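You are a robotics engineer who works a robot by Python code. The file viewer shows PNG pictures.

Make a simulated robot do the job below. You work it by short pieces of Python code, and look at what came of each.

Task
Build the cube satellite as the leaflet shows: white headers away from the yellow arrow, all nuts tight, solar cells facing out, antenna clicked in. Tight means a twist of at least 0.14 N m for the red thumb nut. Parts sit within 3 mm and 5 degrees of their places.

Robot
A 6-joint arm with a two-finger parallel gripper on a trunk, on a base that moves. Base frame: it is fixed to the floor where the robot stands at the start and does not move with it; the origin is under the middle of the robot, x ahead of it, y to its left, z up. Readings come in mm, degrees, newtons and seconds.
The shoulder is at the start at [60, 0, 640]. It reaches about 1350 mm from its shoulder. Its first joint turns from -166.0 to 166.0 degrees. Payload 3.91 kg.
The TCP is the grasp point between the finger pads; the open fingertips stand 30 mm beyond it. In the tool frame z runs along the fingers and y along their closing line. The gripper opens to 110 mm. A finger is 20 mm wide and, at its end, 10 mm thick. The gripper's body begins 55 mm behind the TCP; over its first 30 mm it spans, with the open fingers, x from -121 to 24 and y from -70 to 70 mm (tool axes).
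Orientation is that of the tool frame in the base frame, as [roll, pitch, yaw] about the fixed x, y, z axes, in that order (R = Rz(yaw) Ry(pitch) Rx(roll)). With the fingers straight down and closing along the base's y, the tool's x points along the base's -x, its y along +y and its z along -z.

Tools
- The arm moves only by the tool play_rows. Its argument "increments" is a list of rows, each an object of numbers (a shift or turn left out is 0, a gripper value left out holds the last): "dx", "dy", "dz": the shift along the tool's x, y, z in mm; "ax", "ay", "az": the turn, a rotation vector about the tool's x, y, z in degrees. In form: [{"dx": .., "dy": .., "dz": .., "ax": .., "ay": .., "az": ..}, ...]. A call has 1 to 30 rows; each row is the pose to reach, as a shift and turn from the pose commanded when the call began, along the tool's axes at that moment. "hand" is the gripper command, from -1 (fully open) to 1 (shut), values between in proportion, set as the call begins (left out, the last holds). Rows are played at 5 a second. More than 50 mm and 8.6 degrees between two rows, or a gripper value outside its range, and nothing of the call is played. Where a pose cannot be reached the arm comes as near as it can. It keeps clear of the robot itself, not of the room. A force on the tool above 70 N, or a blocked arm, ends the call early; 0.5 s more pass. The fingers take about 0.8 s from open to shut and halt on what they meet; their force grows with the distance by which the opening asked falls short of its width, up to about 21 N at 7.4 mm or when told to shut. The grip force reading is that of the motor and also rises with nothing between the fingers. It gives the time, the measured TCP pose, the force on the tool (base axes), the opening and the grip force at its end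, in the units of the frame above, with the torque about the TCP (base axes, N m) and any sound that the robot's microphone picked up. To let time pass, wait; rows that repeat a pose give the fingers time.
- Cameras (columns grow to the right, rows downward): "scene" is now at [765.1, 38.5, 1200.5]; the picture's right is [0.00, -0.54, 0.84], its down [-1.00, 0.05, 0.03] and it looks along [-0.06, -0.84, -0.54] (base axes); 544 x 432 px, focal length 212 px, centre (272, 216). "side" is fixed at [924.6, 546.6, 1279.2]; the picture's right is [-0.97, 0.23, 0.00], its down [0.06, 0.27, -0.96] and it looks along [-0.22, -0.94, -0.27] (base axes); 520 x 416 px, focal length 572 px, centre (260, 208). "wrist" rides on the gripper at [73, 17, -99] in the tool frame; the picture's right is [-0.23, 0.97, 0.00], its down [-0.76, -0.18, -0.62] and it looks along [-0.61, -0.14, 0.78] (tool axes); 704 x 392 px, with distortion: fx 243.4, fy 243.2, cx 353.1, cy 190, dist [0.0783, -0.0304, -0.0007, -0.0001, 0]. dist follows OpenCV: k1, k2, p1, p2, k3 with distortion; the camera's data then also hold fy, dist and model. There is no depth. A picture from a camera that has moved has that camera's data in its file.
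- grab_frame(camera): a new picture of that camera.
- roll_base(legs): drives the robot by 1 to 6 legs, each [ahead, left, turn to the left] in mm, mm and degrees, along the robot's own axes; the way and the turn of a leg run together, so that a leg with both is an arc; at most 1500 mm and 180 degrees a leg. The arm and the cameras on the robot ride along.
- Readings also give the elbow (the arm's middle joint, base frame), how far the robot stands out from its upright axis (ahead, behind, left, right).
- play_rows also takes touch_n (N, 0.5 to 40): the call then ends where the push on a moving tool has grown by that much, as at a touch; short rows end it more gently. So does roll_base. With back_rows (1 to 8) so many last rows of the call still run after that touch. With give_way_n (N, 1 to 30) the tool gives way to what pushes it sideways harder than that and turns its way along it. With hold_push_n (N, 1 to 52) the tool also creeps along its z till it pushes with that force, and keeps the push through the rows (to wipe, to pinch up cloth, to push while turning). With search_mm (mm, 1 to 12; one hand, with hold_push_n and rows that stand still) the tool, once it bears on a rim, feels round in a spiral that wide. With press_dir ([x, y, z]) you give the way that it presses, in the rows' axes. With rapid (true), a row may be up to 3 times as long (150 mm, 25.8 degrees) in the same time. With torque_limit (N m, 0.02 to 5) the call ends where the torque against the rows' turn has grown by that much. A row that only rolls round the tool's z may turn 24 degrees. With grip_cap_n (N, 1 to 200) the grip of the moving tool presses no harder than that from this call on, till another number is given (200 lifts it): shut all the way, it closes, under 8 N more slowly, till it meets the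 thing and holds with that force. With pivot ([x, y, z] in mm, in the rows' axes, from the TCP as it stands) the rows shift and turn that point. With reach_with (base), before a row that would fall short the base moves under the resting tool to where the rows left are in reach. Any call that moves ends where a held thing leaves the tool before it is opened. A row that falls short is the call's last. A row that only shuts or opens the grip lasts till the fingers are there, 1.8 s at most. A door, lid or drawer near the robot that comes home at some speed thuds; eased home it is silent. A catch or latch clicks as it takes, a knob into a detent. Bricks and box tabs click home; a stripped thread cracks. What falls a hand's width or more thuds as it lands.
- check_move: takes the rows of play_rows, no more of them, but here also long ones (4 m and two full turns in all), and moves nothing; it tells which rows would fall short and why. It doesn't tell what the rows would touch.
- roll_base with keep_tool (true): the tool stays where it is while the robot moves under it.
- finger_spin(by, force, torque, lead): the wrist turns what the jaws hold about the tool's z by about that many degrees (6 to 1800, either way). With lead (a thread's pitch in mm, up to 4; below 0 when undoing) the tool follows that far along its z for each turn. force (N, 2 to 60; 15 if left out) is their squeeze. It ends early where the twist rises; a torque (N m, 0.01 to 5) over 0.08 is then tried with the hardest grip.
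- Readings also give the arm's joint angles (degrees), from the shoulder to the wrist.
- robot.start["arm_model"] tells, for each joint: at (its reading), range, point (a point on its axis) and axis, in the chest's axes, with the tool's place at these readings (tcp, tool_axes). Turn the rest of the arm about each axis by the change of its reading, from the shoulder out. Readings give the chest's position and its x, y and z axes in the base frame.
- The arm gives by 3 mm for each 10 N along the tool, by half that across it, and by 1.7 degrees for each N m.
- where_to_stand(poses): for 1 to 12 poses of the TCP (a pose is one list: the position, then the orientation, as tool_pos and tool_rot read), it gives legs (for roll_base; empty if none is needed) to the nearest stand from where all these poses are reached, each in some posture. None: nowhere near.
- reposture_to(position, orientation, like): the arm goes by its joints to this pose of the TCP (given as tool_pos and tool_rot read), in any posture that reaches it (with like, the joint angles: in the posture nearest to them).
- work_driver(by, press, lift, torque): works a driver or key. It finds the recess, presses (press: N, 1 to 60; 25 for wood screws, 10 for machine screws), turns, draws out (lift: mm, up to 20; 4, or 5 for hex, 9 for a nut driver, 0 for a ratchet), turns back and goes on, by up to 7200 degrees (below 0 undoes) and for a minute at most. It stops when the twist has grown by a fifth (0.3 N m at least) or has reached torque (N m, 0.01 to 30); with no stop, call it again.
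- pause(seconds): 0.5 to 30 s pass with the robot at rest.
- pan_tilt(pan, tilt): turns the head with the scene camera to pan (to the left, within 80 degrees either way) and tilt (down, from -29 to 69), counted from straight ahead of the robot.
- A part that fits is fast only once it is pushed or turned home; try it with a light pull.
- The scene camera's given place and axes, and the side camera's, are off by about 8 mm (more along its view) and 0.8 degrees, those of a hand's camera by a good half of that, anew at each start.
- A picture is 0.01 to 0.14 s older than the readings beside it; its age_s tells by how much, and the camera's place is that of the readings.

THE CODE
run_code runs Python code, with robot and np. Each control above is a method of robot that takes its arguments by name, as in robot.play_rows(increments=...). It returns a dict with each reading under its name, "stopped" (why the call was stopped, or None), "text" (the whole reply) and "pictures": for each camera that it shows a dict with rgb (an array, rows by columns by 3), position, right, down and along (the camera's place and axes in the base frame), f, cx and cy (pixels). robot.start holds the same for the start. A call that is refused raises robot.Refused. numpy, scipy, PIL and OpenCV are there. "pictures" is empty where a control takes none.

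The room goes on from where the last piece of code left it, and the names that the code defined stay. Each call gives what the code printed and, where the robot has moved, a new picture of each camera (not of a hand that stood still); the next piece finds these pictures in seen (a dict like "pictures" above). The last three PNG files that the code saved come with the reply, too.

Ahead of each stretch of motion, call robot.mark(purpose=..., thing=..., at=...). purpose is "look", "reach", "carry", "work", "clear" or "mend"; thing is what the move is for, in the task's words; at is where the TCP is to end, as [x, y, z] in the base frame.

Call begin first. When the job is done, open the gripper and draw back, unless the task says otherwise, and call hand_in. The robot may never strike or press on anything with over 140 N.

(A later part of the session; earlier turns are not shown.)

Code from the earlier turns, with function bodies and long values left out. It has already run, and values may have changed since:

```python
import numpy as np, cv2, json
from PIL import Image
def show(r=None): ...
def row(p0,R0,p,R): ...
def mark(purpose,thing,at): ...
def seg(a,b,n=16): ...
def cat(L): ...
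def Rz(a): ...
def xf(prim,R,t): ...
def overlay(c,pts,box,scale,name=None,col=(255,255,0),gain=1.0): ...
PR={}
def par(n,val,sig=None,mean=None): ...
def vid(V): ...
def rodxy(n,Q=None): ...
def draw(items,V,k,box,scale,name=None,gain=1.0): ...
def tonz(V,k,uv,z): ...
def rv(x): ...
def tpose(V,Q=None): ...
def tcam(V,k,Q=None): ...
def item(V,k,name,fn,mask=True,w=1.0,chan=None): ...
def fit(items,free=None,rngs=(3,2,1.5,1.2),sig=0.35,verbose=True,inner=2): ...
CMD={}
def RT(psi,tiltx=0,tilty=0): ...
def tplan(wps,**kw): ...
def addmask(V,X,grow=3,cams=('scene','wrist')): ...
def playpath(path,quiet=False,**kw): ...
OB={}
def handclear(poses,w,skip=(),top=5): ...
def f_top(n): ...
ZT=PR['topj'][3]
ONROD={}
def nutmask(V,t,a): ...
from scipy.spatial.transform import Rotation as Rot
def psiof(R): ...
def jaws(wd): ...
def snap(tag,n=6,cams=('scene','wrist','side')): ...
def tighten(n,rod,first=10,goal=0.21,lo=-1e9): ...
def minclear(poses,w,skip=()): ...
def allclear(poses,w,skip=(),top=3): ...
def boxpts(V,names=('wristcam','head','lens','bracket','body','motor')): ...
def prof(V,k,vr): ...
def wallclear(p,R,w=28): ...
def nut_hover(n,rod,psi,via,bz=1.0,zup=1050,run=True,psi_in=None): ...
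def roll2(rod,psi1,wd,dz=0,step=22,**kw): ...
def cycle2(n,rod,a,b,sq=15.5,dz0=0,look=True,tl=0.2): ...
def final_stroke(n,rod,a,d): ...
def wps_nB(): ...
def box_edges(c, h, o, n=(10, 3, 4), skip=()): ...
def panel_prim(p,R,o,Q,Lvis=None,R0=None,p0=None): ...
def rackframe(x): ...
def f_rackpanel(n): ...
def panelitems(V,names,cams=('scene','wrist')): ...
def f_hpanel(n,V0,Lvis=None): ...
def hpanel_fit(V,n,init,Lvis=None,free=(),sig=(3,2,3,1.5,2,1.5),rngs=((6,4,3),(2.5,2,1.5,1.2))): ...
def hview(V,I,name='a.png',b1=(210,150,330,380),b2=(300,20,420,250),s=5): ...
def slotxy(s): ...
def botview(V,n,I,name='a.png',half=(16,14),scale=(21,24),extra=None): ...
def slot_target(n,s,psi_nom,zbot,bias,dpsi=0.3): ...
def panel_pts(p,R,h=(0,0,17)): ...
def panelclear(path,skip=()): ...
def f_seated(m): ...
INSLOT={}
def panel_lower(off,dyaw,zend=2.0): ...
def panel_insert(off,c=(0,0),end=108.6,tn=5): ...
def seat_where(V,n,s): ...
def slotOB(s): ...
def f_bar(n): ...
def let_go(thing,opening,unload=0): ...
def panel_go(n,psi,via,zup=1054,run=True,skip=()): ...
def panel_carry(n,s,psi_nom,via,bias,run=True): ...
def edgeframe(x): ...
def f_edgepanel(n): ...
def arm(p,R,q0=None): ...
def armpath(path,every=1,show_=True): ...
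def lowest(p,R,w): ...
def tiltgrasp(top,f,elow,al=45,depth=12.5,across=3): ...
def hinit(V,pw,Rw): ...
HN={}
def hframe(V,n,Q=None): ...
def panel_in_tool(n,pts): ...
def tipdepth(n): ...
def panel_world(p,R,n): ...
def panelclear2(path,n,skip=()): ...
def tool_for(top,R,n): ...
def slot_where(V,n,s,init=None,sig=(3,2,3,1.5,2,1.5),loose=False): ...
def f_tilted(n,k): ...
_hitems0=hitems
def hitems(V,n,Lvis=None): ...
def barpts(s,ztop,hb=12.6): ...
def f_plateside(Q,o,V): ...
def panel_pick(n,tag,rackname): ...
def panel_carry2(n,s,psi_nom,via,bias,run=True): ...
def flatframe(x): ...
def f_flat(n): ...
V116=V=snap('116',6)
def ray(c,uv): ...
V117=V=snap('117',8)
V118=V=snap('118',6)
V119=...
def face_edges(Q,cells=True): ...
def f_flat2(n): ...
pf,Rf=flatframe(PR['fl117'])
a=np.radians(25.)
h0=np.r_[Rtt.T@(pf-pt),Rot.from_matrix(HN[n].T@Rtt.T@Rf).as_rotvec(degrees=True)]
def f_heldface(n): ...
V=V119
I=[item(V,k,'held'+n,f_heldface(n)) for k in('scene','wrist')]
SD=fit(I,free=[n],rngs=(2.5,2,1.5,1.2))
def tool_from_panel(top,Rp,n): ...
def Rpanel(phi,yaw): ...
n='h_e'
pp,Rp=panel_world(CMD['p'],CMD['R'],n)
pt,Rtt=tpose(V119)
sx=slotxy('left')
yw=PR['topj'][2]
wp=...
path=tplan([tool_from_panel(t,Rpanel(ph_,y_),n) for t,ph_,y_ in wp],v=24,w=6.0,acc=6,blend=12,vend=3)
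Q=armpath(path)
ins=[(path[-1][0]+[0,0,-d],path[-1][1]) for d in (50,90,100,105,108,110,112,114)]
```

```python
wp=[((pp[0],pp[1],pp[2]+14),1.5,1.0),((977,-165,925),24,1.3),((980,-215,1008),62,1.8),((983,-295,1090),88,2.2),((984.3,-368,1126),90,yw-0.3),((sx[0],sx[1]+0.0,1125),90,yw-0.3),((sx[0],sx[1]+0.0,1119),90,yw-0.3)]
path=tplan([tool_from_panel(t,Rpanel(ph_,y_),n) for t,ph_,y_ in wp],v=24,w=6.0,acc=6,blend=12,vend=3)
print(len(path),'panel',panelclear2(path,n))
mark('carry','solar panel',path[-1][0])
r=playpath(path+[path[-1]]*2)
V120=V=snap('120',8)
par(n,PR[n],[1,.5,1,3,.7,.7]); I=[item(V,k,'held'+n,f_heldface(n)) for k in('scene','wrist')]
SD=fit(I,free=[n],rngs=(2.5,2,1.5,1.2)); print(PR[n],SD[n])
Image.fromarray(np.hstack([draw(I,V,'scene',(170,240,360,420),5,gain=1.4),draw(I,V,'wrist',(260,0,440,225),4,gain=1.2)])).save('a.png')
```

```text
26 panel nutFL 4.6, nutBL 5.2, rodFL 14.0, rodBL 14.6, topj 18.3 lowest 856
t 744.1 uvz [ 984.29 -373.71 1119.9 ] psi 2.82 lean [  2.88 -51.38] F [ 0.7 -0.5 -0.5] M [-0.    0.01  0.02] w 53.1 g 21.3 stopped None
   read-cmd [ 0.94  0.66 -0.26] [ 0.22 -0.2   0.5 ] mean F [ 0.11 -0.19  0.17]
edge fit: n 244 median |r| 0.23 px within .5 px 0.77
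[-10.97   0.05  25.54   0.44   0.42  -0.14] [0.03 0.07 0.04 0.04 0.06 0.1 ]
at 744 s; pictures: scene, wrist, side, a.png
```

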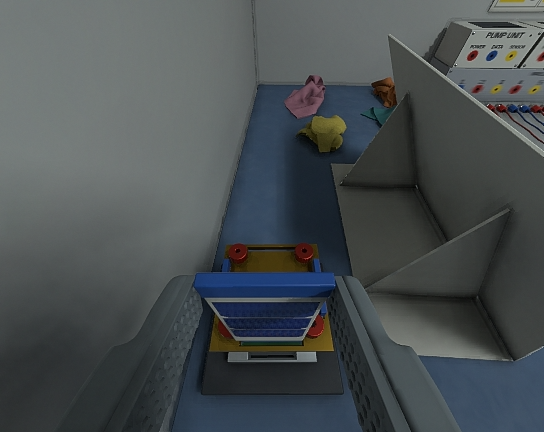

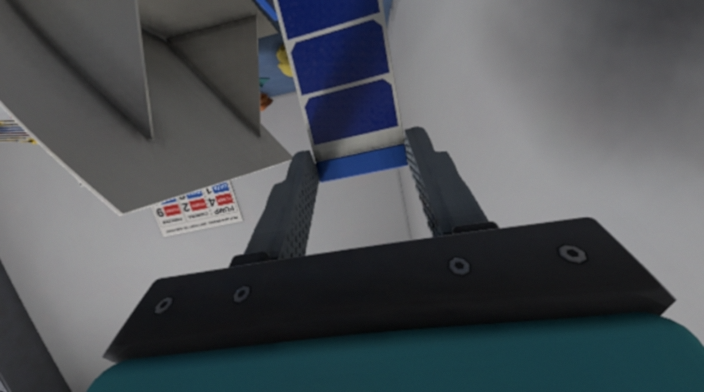

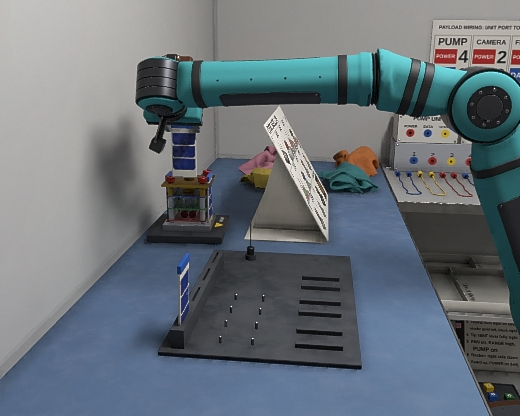

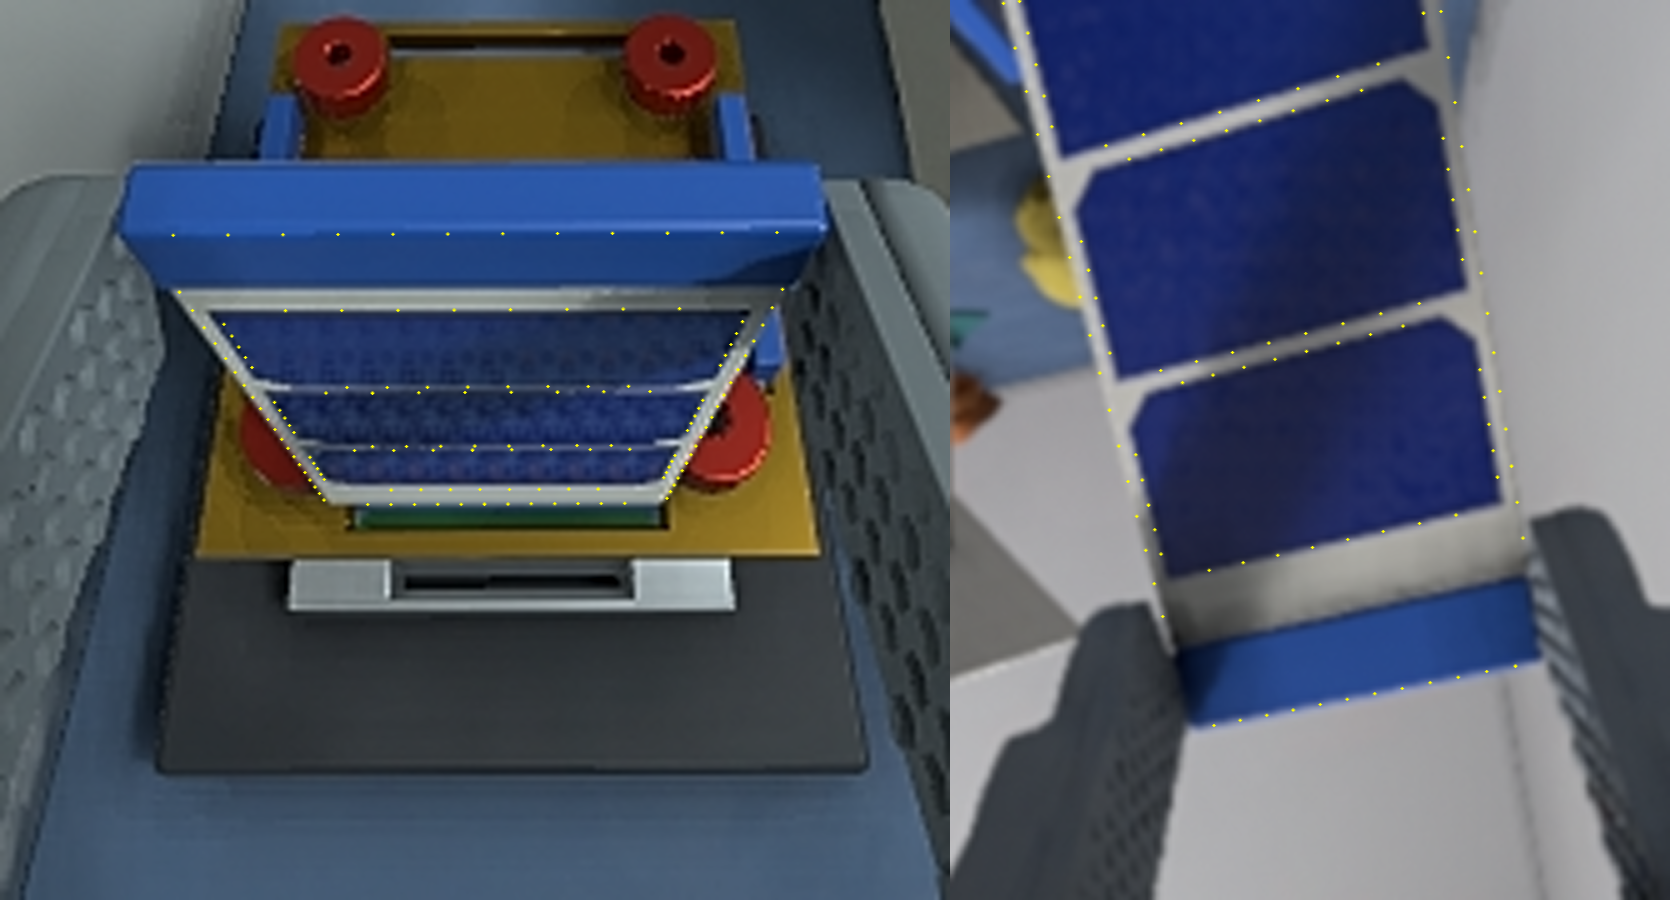

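```python
def hitems(V,n,Lvis=None):
    if n=='h_t': return [item(V,k,'held'+n,f_tilted(n,k),mask=False) for k in('scene','wrist')]
    if n=='h_e': return [item(V,k,'held'+n,f_heldface(n)) for k in('scene','wrist')]
    return _hitems0(V,n,Lvis)
def slot_where_e(V,n,s):
    par(n,PR[n],[1,.5,1,2,.7,.7])
    I=hitems(V,n); fit(I,free=[n],rngs=(1.5,1.2),verbose=False)
    for m in ONROD: nutmask(V,np.array([*rodxy(m),ONROD[m]]),np.array([0,0,-1.]))
    p,R=hframe(V,n); addmask(V,np.array([p+R@[x,y,z] for x in(-27,27) for y in(-3,3) for z in(0,12.6)]+[p+R@[x,y,min(120,p[2]-ZT)] for x in(-27,27) for y in(-1,1)]),2)
    for m in INSLOT:
        c=slotxy(m); Rk=Rz(PR['topj'][2]+{'back':0,'left':90,'front':180,'right':270}[m]); addmask(V,np.array([[*c,ZT]+Rk@[x,y,z] for x in(-3.5,3.5) for y in(-28,28) for z in(0,INSLOT[m]-ZT)]),2)
    J=[item(V,'scene','topj',f_top('topj'))]+[item(V,'scene','held_nut'+m,f_seated(m)) for m in ('FR','BR')]
    fr=['nz_'+vid(V),'head_v'+vid(V)]; fit(J,free=fr[:1],rngs=(4,3),verbose=False); fit(J,free=fr[:1],rngs=(2,1.5),verbose=False)
    fit(I+J,free=fr+[n],rngs=(1.5,1.2))
    p,R=hframe(V,n); b=p+R@[0,0,120]; off=b-[*slotxy(s),ZT]; pt,Rt_=tpose(V)
    dyaw=(psiof(R)-PR['topj'][2]+45)%90-45
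    print('tool',pt,'seen-cmd',pt-CMD['p'],Rot.from_matrix(Rt_@CMD['R'].T).as_rotvec(degrees=True),'nz',PR['nz_'+vid(V)],'head',PR['head_v'+vid(V)]); print('in hand',PR[n])
    print('panel foot - slot',off,'top - slot',p-[*slotxy(s),ZT],'yaw %.2f'%dyaw,'lean',np.degrees(R[:2,2]))
    return off,dyaw,I+J
off,dyaw,I=slot_where_e(V120,n,'left')
Image.fromarray(draw(I,V120,'scene',(200,235,345,375),10,gain=1.5)).save('a.png')
```

```text
edge fit: n 369 median |r| 0.15 px within .5 px 0.86
tool [ 984.35 -373.7  1119.5 ] seen-cmd [ 1.    0.67 -0.66] [ 0.19 -0.15  0.34] nz [-0.24  0.53  0.27 -0.    0.01 -0.01] head [ 0.03  0.7   1.16 -0.02  0.04  0.03]
in hand [-10.83   0.18  25.25   0.74   0.52  -0.09]
panel foot - slot [ 1.53  0.84 17.39] top - slot [  1.07   0.13 137.39] yaw 0.19 lean [0.22 0.34]
at 744 s; pictures: a.png
```

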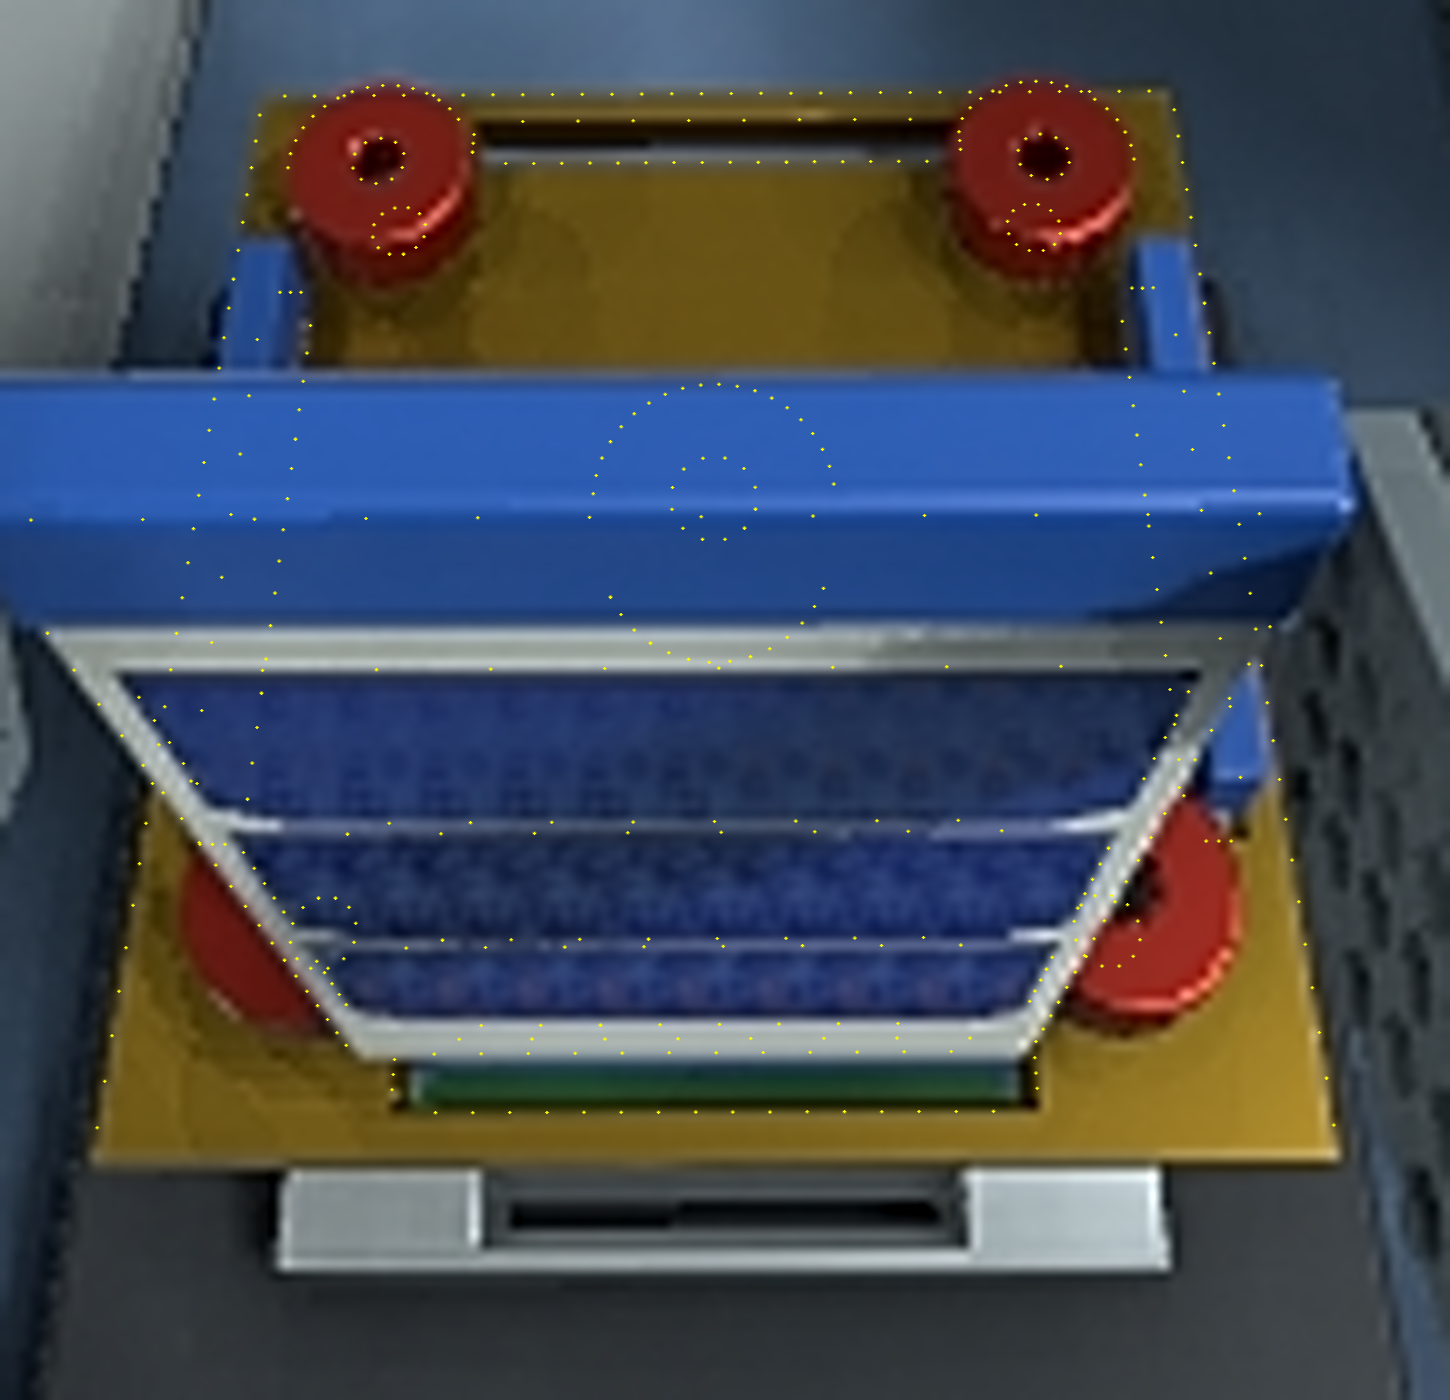

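```python
def lower_about_foot(n,off,dR,ds,tn=3):
    p0,R0=CMD['p'].copy(),CMD['R'].copy(); pp,Rp=panel_world(p0,R0,n); ft=pp+Rp@[0,0,120]
    p1=ft+dR@(p0-ft)+[-off[0],-off[1],0]; R1=dR@R0
    path=[(p1+[0,0,-d],R1) for d in ds]
    return playpath(path+[path[-1]],touch_n=tn)
D=off[2]-2.0
r=lower_about_foot(n,off,rv([-0.3,0.2,-0.15]),[0.8,3,6.5,10,13,D-0.8,D])
V121=V=snap('121',8)
off,dyaw,I=slot_where_e(V,n,'left')
Image.fromarray(draw(I,V,'scene',(200,290,345,385),10,gain=1.5)).save('a.png')
```

```text
t 746.2 uvz [ 984.49 -374.91 1103.  ] psi 2.74 lean [  2.77 -51.56] F [ 0.15  0.48 -0.4 ] M [ 0.01  0.01 -0.05] w 53.1 g 20.5 stopped None
   read-cmd [ 2.17 -0.33 -1.63] [ 0.12 -0.31  0.57] mean F None
edge fit: n 375 median |r| 0.16 px within .5 px 0.88
tool [ 983.78 -374.42 1102.84] seen-cmd [ 1.46  0.16 -1.79] [ 0.08 -0.28  0.47] nz [-0.19  0.7   0.18  0.01  0.01 -0.01] head [ 0.03  0.71  1.18 -0.03  0.04  0.01]
in hand [-10.8    0.21  25.17   0.77   0.53   0.02]
panel foot - slot [ 0.81 -0.75  0.93] top - slot [  0.52  -0.52 120.93] yaw 0.07 lean [ 0.14 -0.11]
at 746 s; pictures: scene, wrist, side, a.png
```

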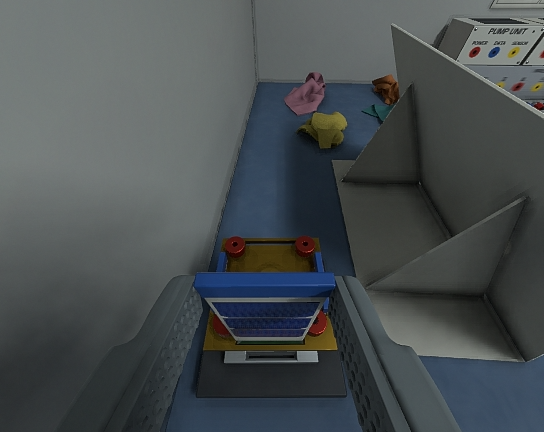

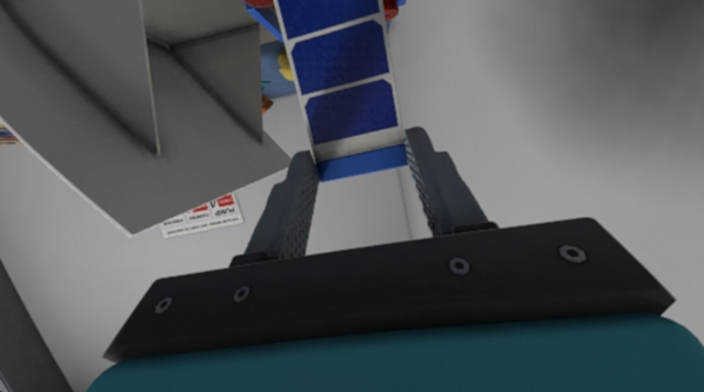

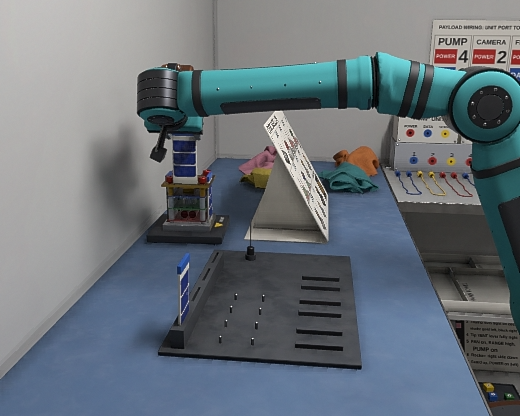

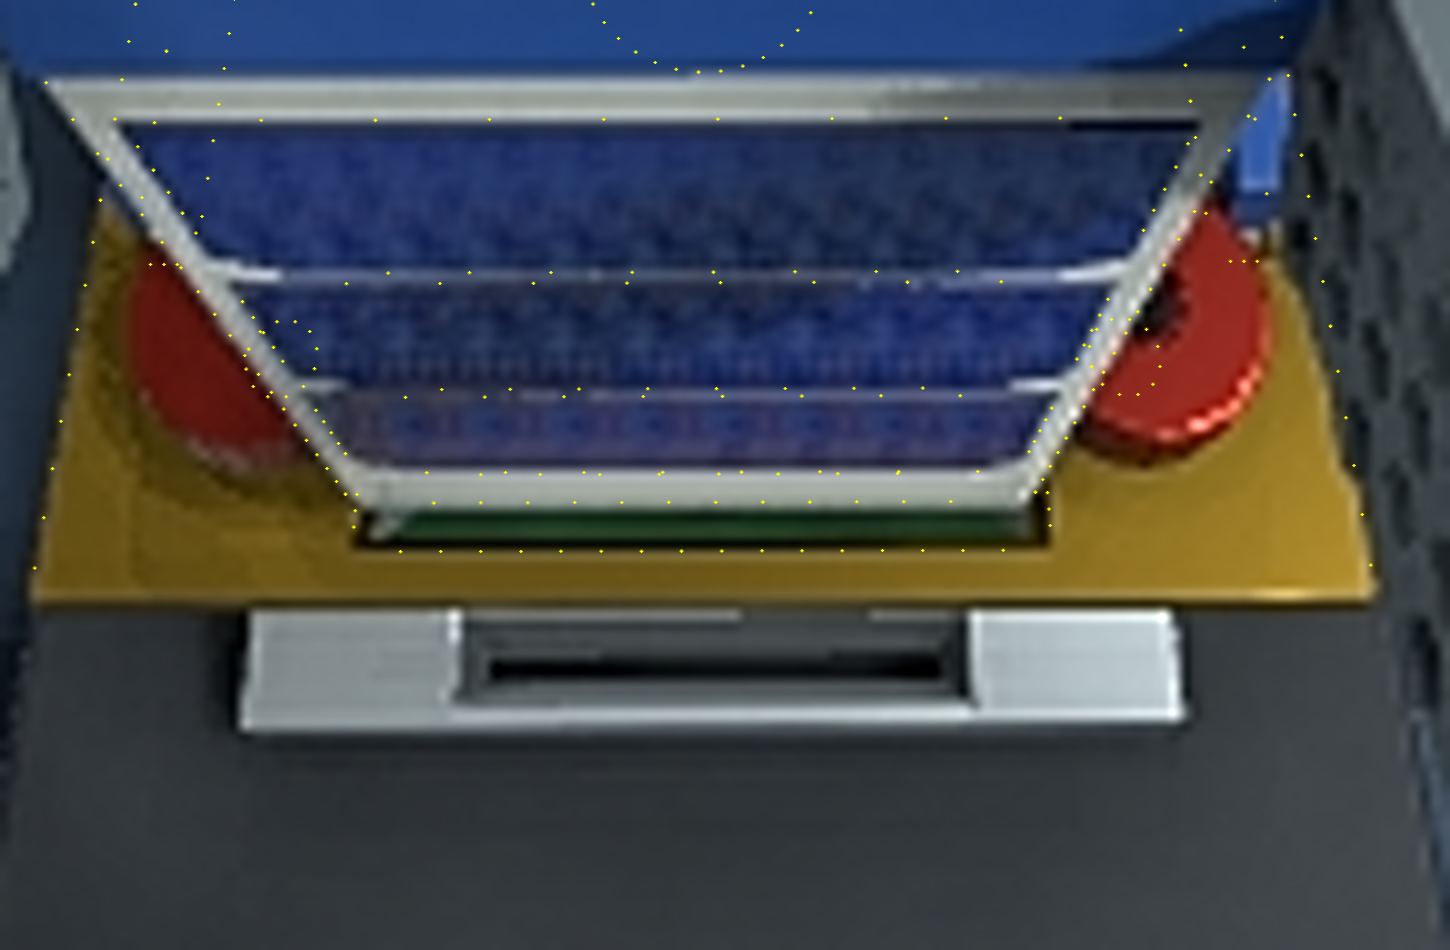

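```python
p0,R0=CMD['p'].copy(),CMD['R'].copy(); c_=np.array([-0.6,0.7,0])
ds=[0.4,2.2,5]+list(np.arange(9,87,5.0))+[88,91,93.5,95.5,97.2,98.6]
path=[(p0+c_+[0,0,-d],R0) for d in ds]; print(len(path))
mark('carry','solar panel',path[-1][0])
r=playpath(path+[path[-1]]*2,touch_n=4)
V122=V=snap('122',8)
pt,Rtt=tpose(V); pp,Rp=hframe(V,n); print('bar top',pp-[*slotxy('left'),995.3],np.degrees(Rp[:2,2]))
c=tcam(V,'scene'); overlay(c,[],(100,140,450,432),4,'a.png',gain=1.5)
c=tcam(V,'wrist'); overlay(c,[],(200,0,520,240),4,'b.png',gain=1.4)
```

```text
25
t 751.7 uvz [ 983.35 -374.35 1004.5 ] psi 2.74 lean [  2.77 -51.56] F [ 0.16 -0.16 -0.1 ] M [ 0.04  0.   -0.01] w 53.1 g 21.0 stopped None
   read-cmd [ 1.63 -0.48 -1.53] [ 0.12 -0.31  0.57] mean F [ 0.43 -0.37  0.21]
bar top [-0.42 -0.26  8.13] [ 0.18 -0.15]
at 752 s; pictures: scene, wrist, side, a.png, b.png
```

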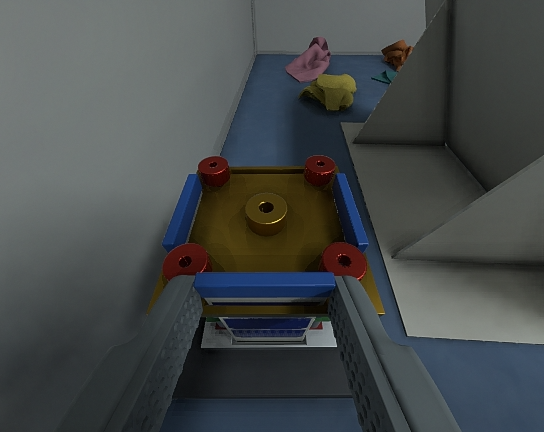

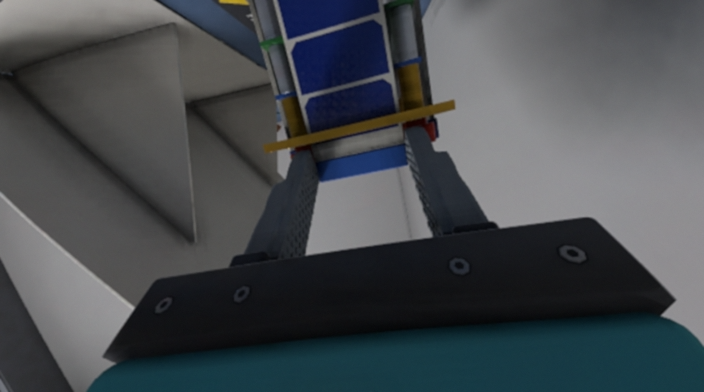

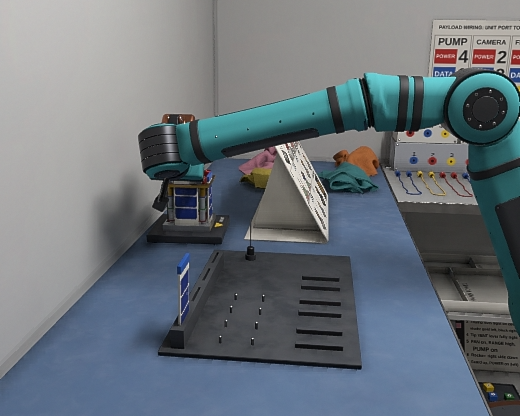

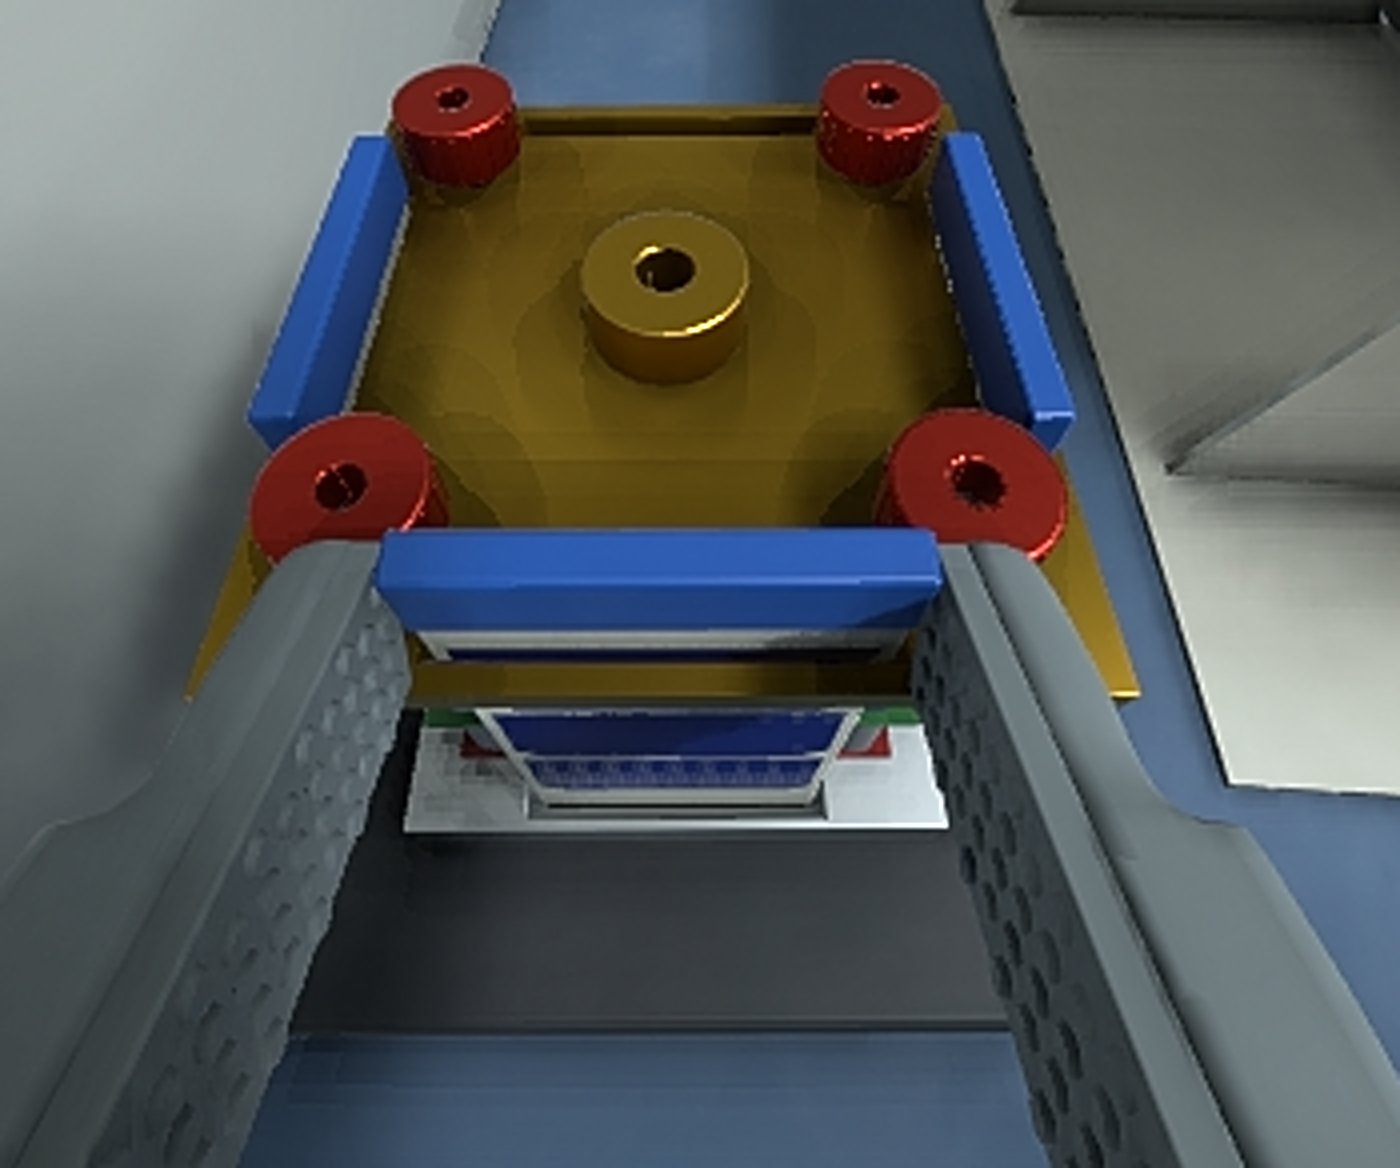

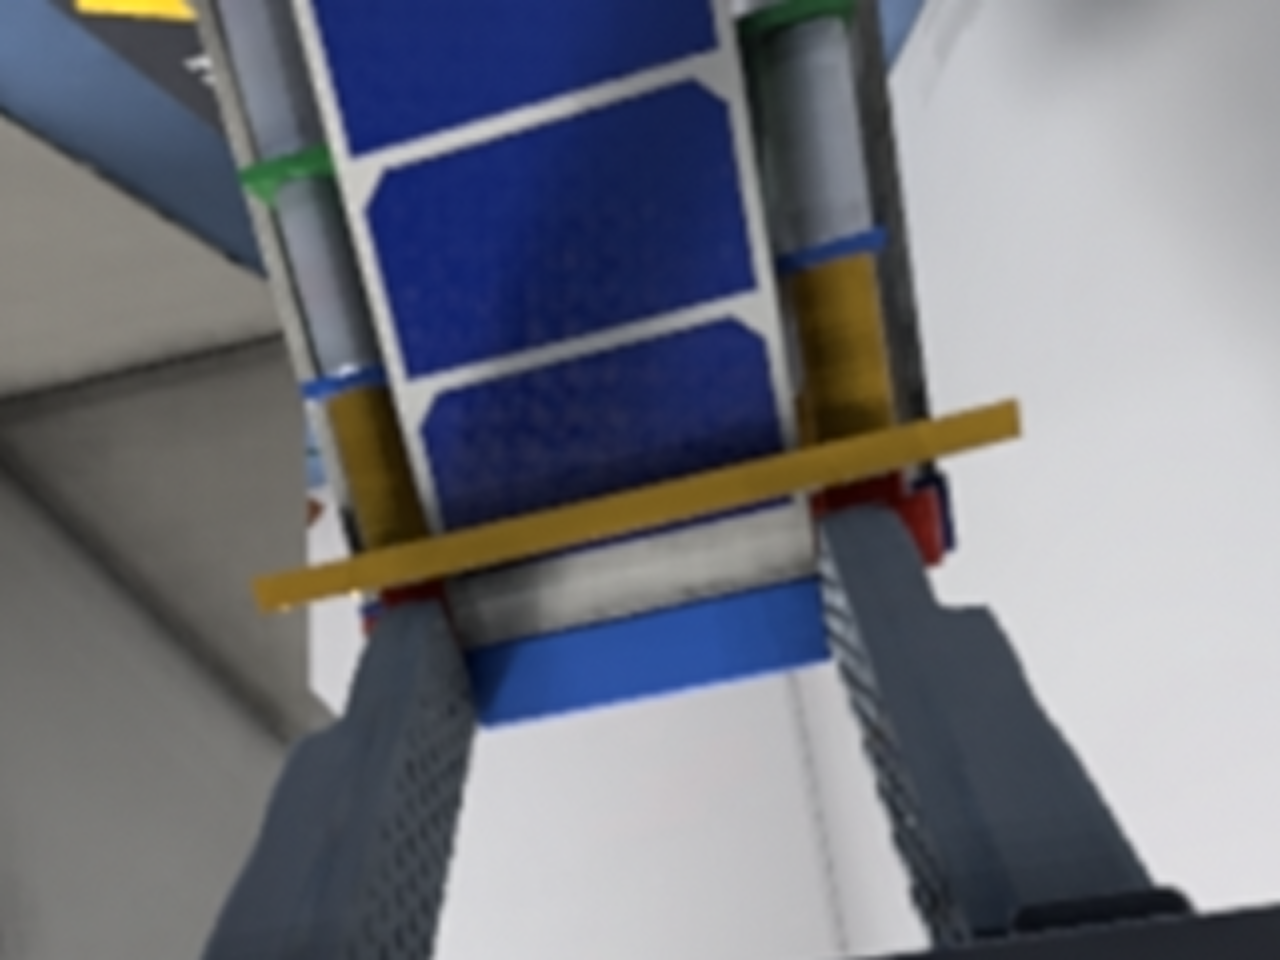

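```python
r=let_go('solar panel',63); show(r); print(r['text'][-300:])
V123=V=snap('123',8)
def f_slotpanel(nm,s):
    def f(Q,o,V):
        x=Q[nm]; k={'back':-90,'left':0,'front':90,'right':180}[s]; R=Rpanel(90,PR['topj'][2]+k)@rv(x[3:6]); p=np.array([*slotxy(s),995.3])+x[:3]
        W,tb,hb,tp,L=Q['pd']; s0,pit,ln,cw,cy=Q['cells']
        E=[seg([-25,y,0],[25,y,0],12) for y in (tb,-tb)]+[seg([-25,tb,hb],[25,tb,hb],12)]
        if o[2]<1030:
            for j in range(2):
                a=s0+j*pit; E+=[seg([-21,cy,a],[21,cy,a],8),seg([-18,cy,a+ln],[18,cy,a+ln],8)]
        return xf(cat(E),R,p)
    return f
for kk in ('nz_','head_v'): pass
par('inleft',np.zeros(6),[1,1,3,.7,.5,.5])
I=[item(V,k,'inleft',f_slotpanel('inleft','left')) for k in('scene','wrist')]
J=[item(V,'scene','held_nut'+m,f_seated(m)) for m in ONROD]
fit(J,free=['nz_'+vid(V)],rngs=(3,2,1.5)); print(PR['nz_'+vid(V)])
SD=fit(I,free=['inleft'],rngs=(4,3,2,1.5)); print(PR['inleft'],SD['inleft'])
Image.fromarray(draw(I+J,V,'scene',(130,140,410,400),5,gain=1.5)).save('a.png')
Image.fromarray(draw(I+J,V,'wrist',(230,0,490,220),5,gain=1.4)).save('b.png')
```

```text
t 752.5 uvz [ 983.86 -374.6  1004.2 ] psi 2.56 lean [  2.57 -51.57] F [-0.5 -0.7 -0.5] M [-0.01 -0.03 -0.04] w 63.1 g 0.1 stopped None
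189.8]
joints allow a turn about the tool's z of: [70.0, -270.0]
robot x, y, heading: [64.0, -238.6, -0.1]
stands out: [846.0, 305.0, 305.0, 476.0]
chest position: [130.6, -240.1, 639.2]
chest axes: [[1.0, 0.0008, -0.0043], [-0.0008, 1.0, 0.0013], [0.0043, -0.0013, 1.0]]
head pan, tilt: [-0.1, 23.9]
edge fit: n 104 median |r| 0.30 px within .5 px 0.78
[ 0.19  0.59 -0.42 -0.02  0.02 -0.07]
edge fit: n 100 median |r| 0.21 px within .5 px 0.73
[ 0.04 -0.93 -1.86 -0.48  0.03 -0.09] [1.   0.06 0.04 0.13 0.14 0.14]
at 752 s; pictures: scene, wrist, side, a.png, b.png
```

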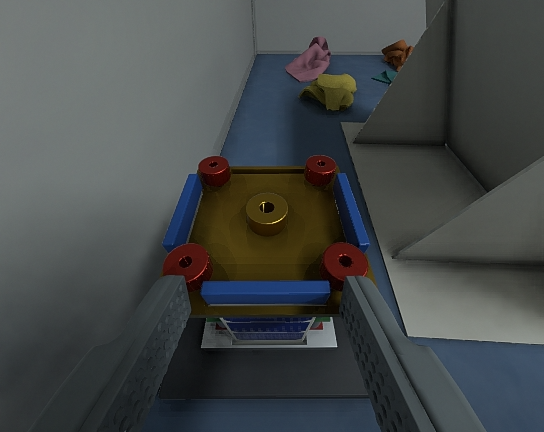

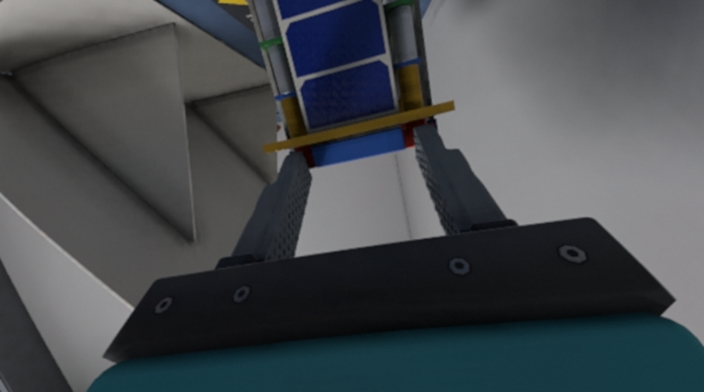

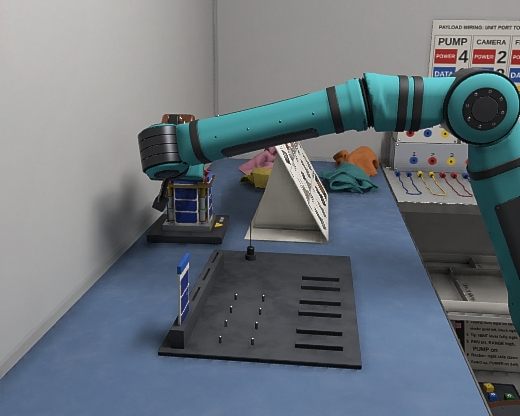

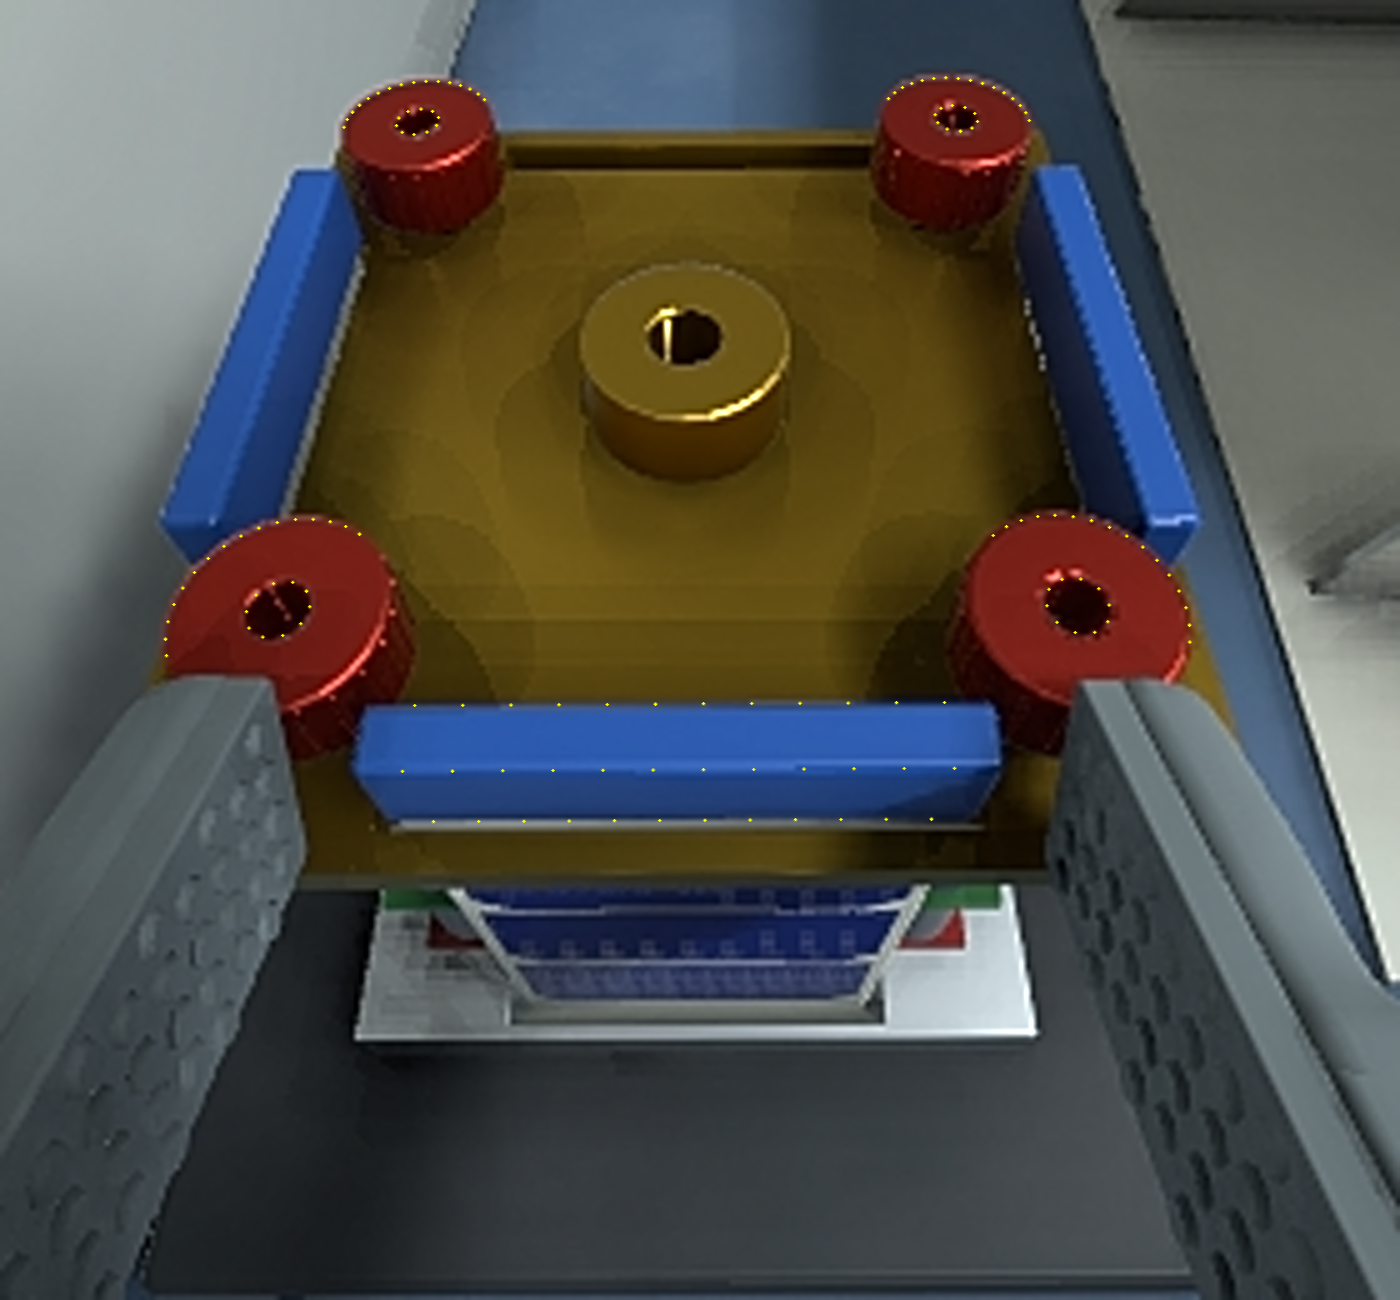

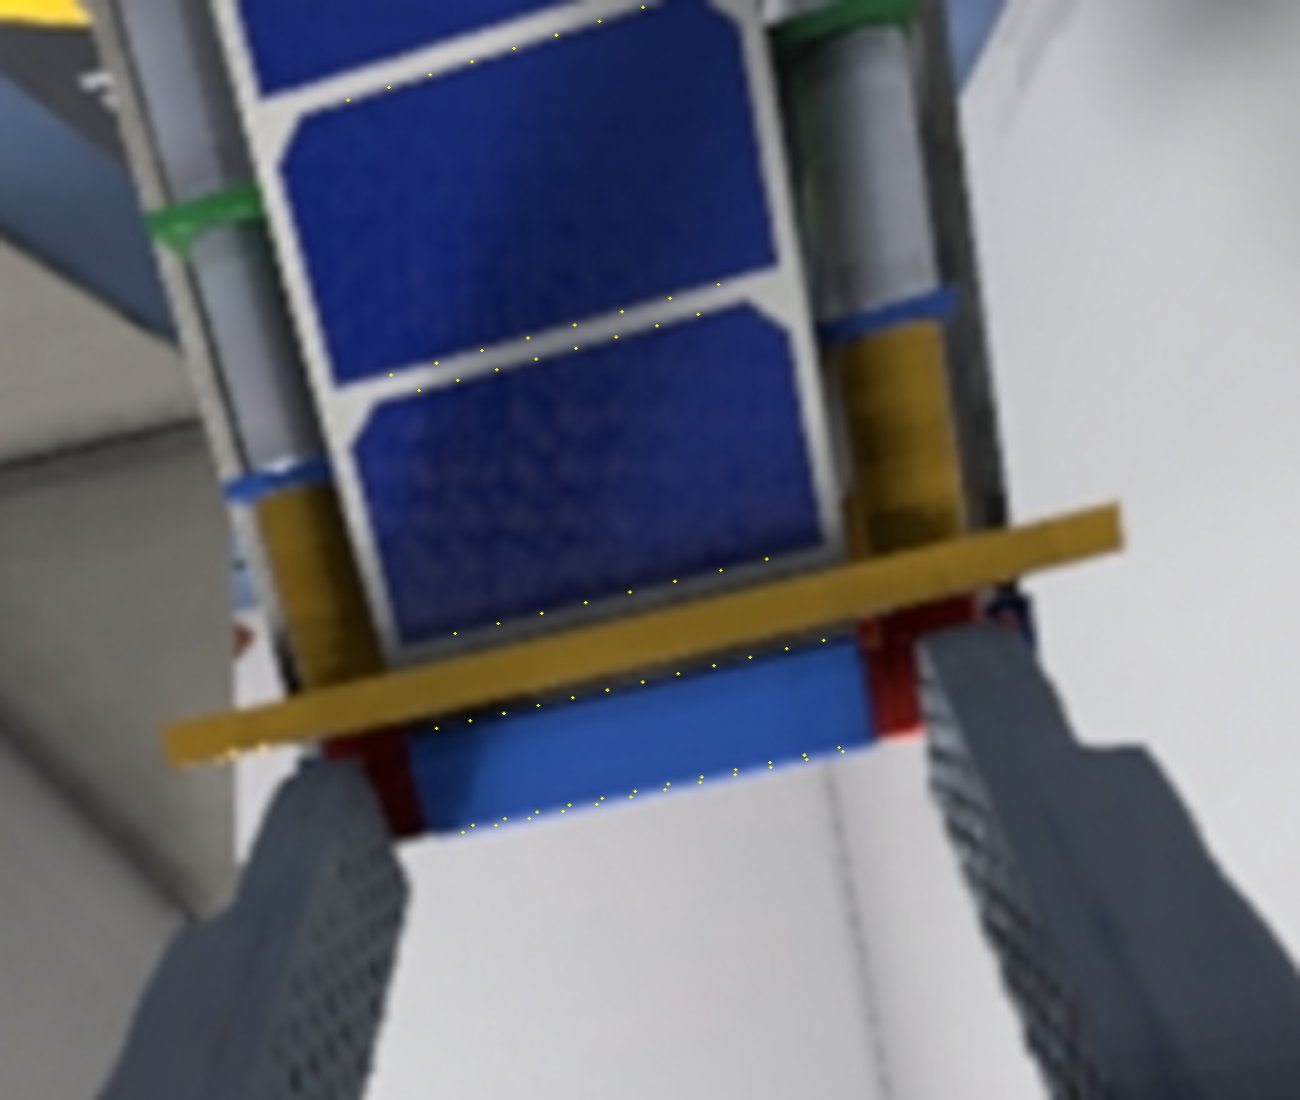

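```python
INSLOT['left']=995.3; slotOB('left'); print(INSLOT, PR['p1'], OB['p1'].min(0),OB['p1'].max(0))
P1=np.array([881.0,56.0,980.6])
def Rlean(psi,lean_v): return rv([-lean_v,0,0])@RT(psi)     # hand leaning toward +v
p0,R0=CMD['p'].copy(),CMD['R'].copy()
print(Rot.from_matrix(Rlean(2.3,64.5).T@R0).as_rotvec(degrees=True))
Rg=RT(89.6); pg=P1+[0,0,29.3-8.5]
wps=[(p0+[0,10,22],R0),([965,-265,1062],Rlean(22,42)),([905,-50,1068],Rlean(70,10)),([881,52,1052],Rg),(pg+[0,0,18],Rg),(pg,Rg)]
path=tplan(wps,v=42,w=8,acc=12,blend=16,vend=3.5)
print(len(path),handclear(path[2:],66,top=7)); Q=armpath(path)
print([wallclear(p,R,66)[0] for p,R in path])
for (p,R),q in zip(path,Q): print(np.round(p),np.round(q),handclear([(p,R)],66,top=1))
```

```text
{'front': 995.3, 'back': 995.3, 'left': 995.3} [880.4  56.  980.6   0.    0.    0. ] [879.  30. 888.] [884.  84. 980.]
[-2.12  0.05  1.7 ]
24 p1/tip 5.0, p1/finger 14.3, in_left/tip 35.3, nutFL/tip 38.8, nutBL/tip 39.1, topj/tip 40.7, rodFL/tip 48.4
joints min [ -1.  12.   0.  75. -66.  82.  20.] max [ 19.  18.   0.  85.  -0.  94. 102.] largest step [1. 1. 0. 2. 6. 3. 7.] forearm: wall 84, ant 164, rack 180, p1 181
[62.1, 62.4, 64.0, 66.6, 69.3, 65.7, 63.3, 63.7, 64.1, 64.9, 66.0, 67.6, 69.7, 72.5, 77.2, 82.2, 87.1, 91.5, 93.7, 93.9, 93.9, 93.9, 93.9, 93.9]
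[ 982. -371. 1012.] [ 19.  18.   0.  85. -66.  82. 102.] in_left/tip 4.9
[ 981. -363. 1025.] [ 19.  18.   0.  84. -65.  83. 100.] in_left/tip 16.1
[ 979. -346. 1034.] [ 18.  18.   0.  83. -61.  84.  96.] in_left/tip 35.3
[ 975. -323. 1042.] [ 17.  17.   0.  81. -55.  85.  88.] in_left/tip 60.0
[ 971. -298. 1051.] [ 16.  17.   0.  79. -49.  87.  82.] wall/body 72.3
[ 966. -273. 1059.] [ 15.  17.   0.  76. -44.  90.  75.] wall/head 68.8
[ 960. -246. 1063.] [ 14.  16.   0.  76. -39.  91.  69.] wall/head 66.5
[ 952. -217. 1063.] [ 12.  15.   0.  76. -35.  90.  64.] wall/head 66.7
[ 944. -188. 1064.] [ 11.  14.   0.  77. -31.  90.  58.] wall/head 67.2
[ 935. -159. 1065.] [ 10.  14.   0.  77. -26.  90.  53.] wall/head 67.9
[ 927. -130. 1066.] [  9.  13.   0.  76. -22.  91.  47.] wall/head 69.0
[ 919. -102. 1067.] [  7.  13.   0.  76. -18.  92.  42.] wall/head 70.7
[ 912.  -75. 1067.] [  6.  13.   0.  76. -14.  93.  37.] wall/head 72.7
[ 905.  -49. 1067.] [  5.  13.   0.  75. -10.  94.  33.] p1/tip 70.6
[ 899.  -23. 1064.] [ 4. 13.  0. 76. -7. 93. 30.] p1/tip 52.9
[ 893.    2. 1060.] [ 2. 13.  0. 76. -5. 92. 26.] p1/tip 47.2
[ 888.   24. 1056.] [ 1. 12.  0. 77. -3. 91. 23.] p1/tip 44.8
[ 883.   42. 1053.] [ 0. 12.  0. 77. -1. 91. 21.] p1/tip 42.8
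[ 881.   52. 1043.] [-0. 12.  0. 78. -0. 89. 20.] p1/tip 33.7
[ 881.   55. 1029.] [-0. 12.  0. 80. -0. 88. 20.] p1/tip 20.1
[ 881.   56. 1018.] [-0. 12.  0. 81. -0. 87. 20.] p1/tip 9.3
[ 881.   56. 1009.] [-1. 12.  0. 82. -0. 86. 20.] p1/tip 5.0
[ 881.   56. 1004.] [-1. 12.  0. 82. -0. 85. 20.] p1/tip 5.0
[ 881.   56. 1001.] [-1. 12.  0. 83. -0. 85. 20.] p1/tip 5.0
at 752 s; pictures: none, as the robot has not moved
```

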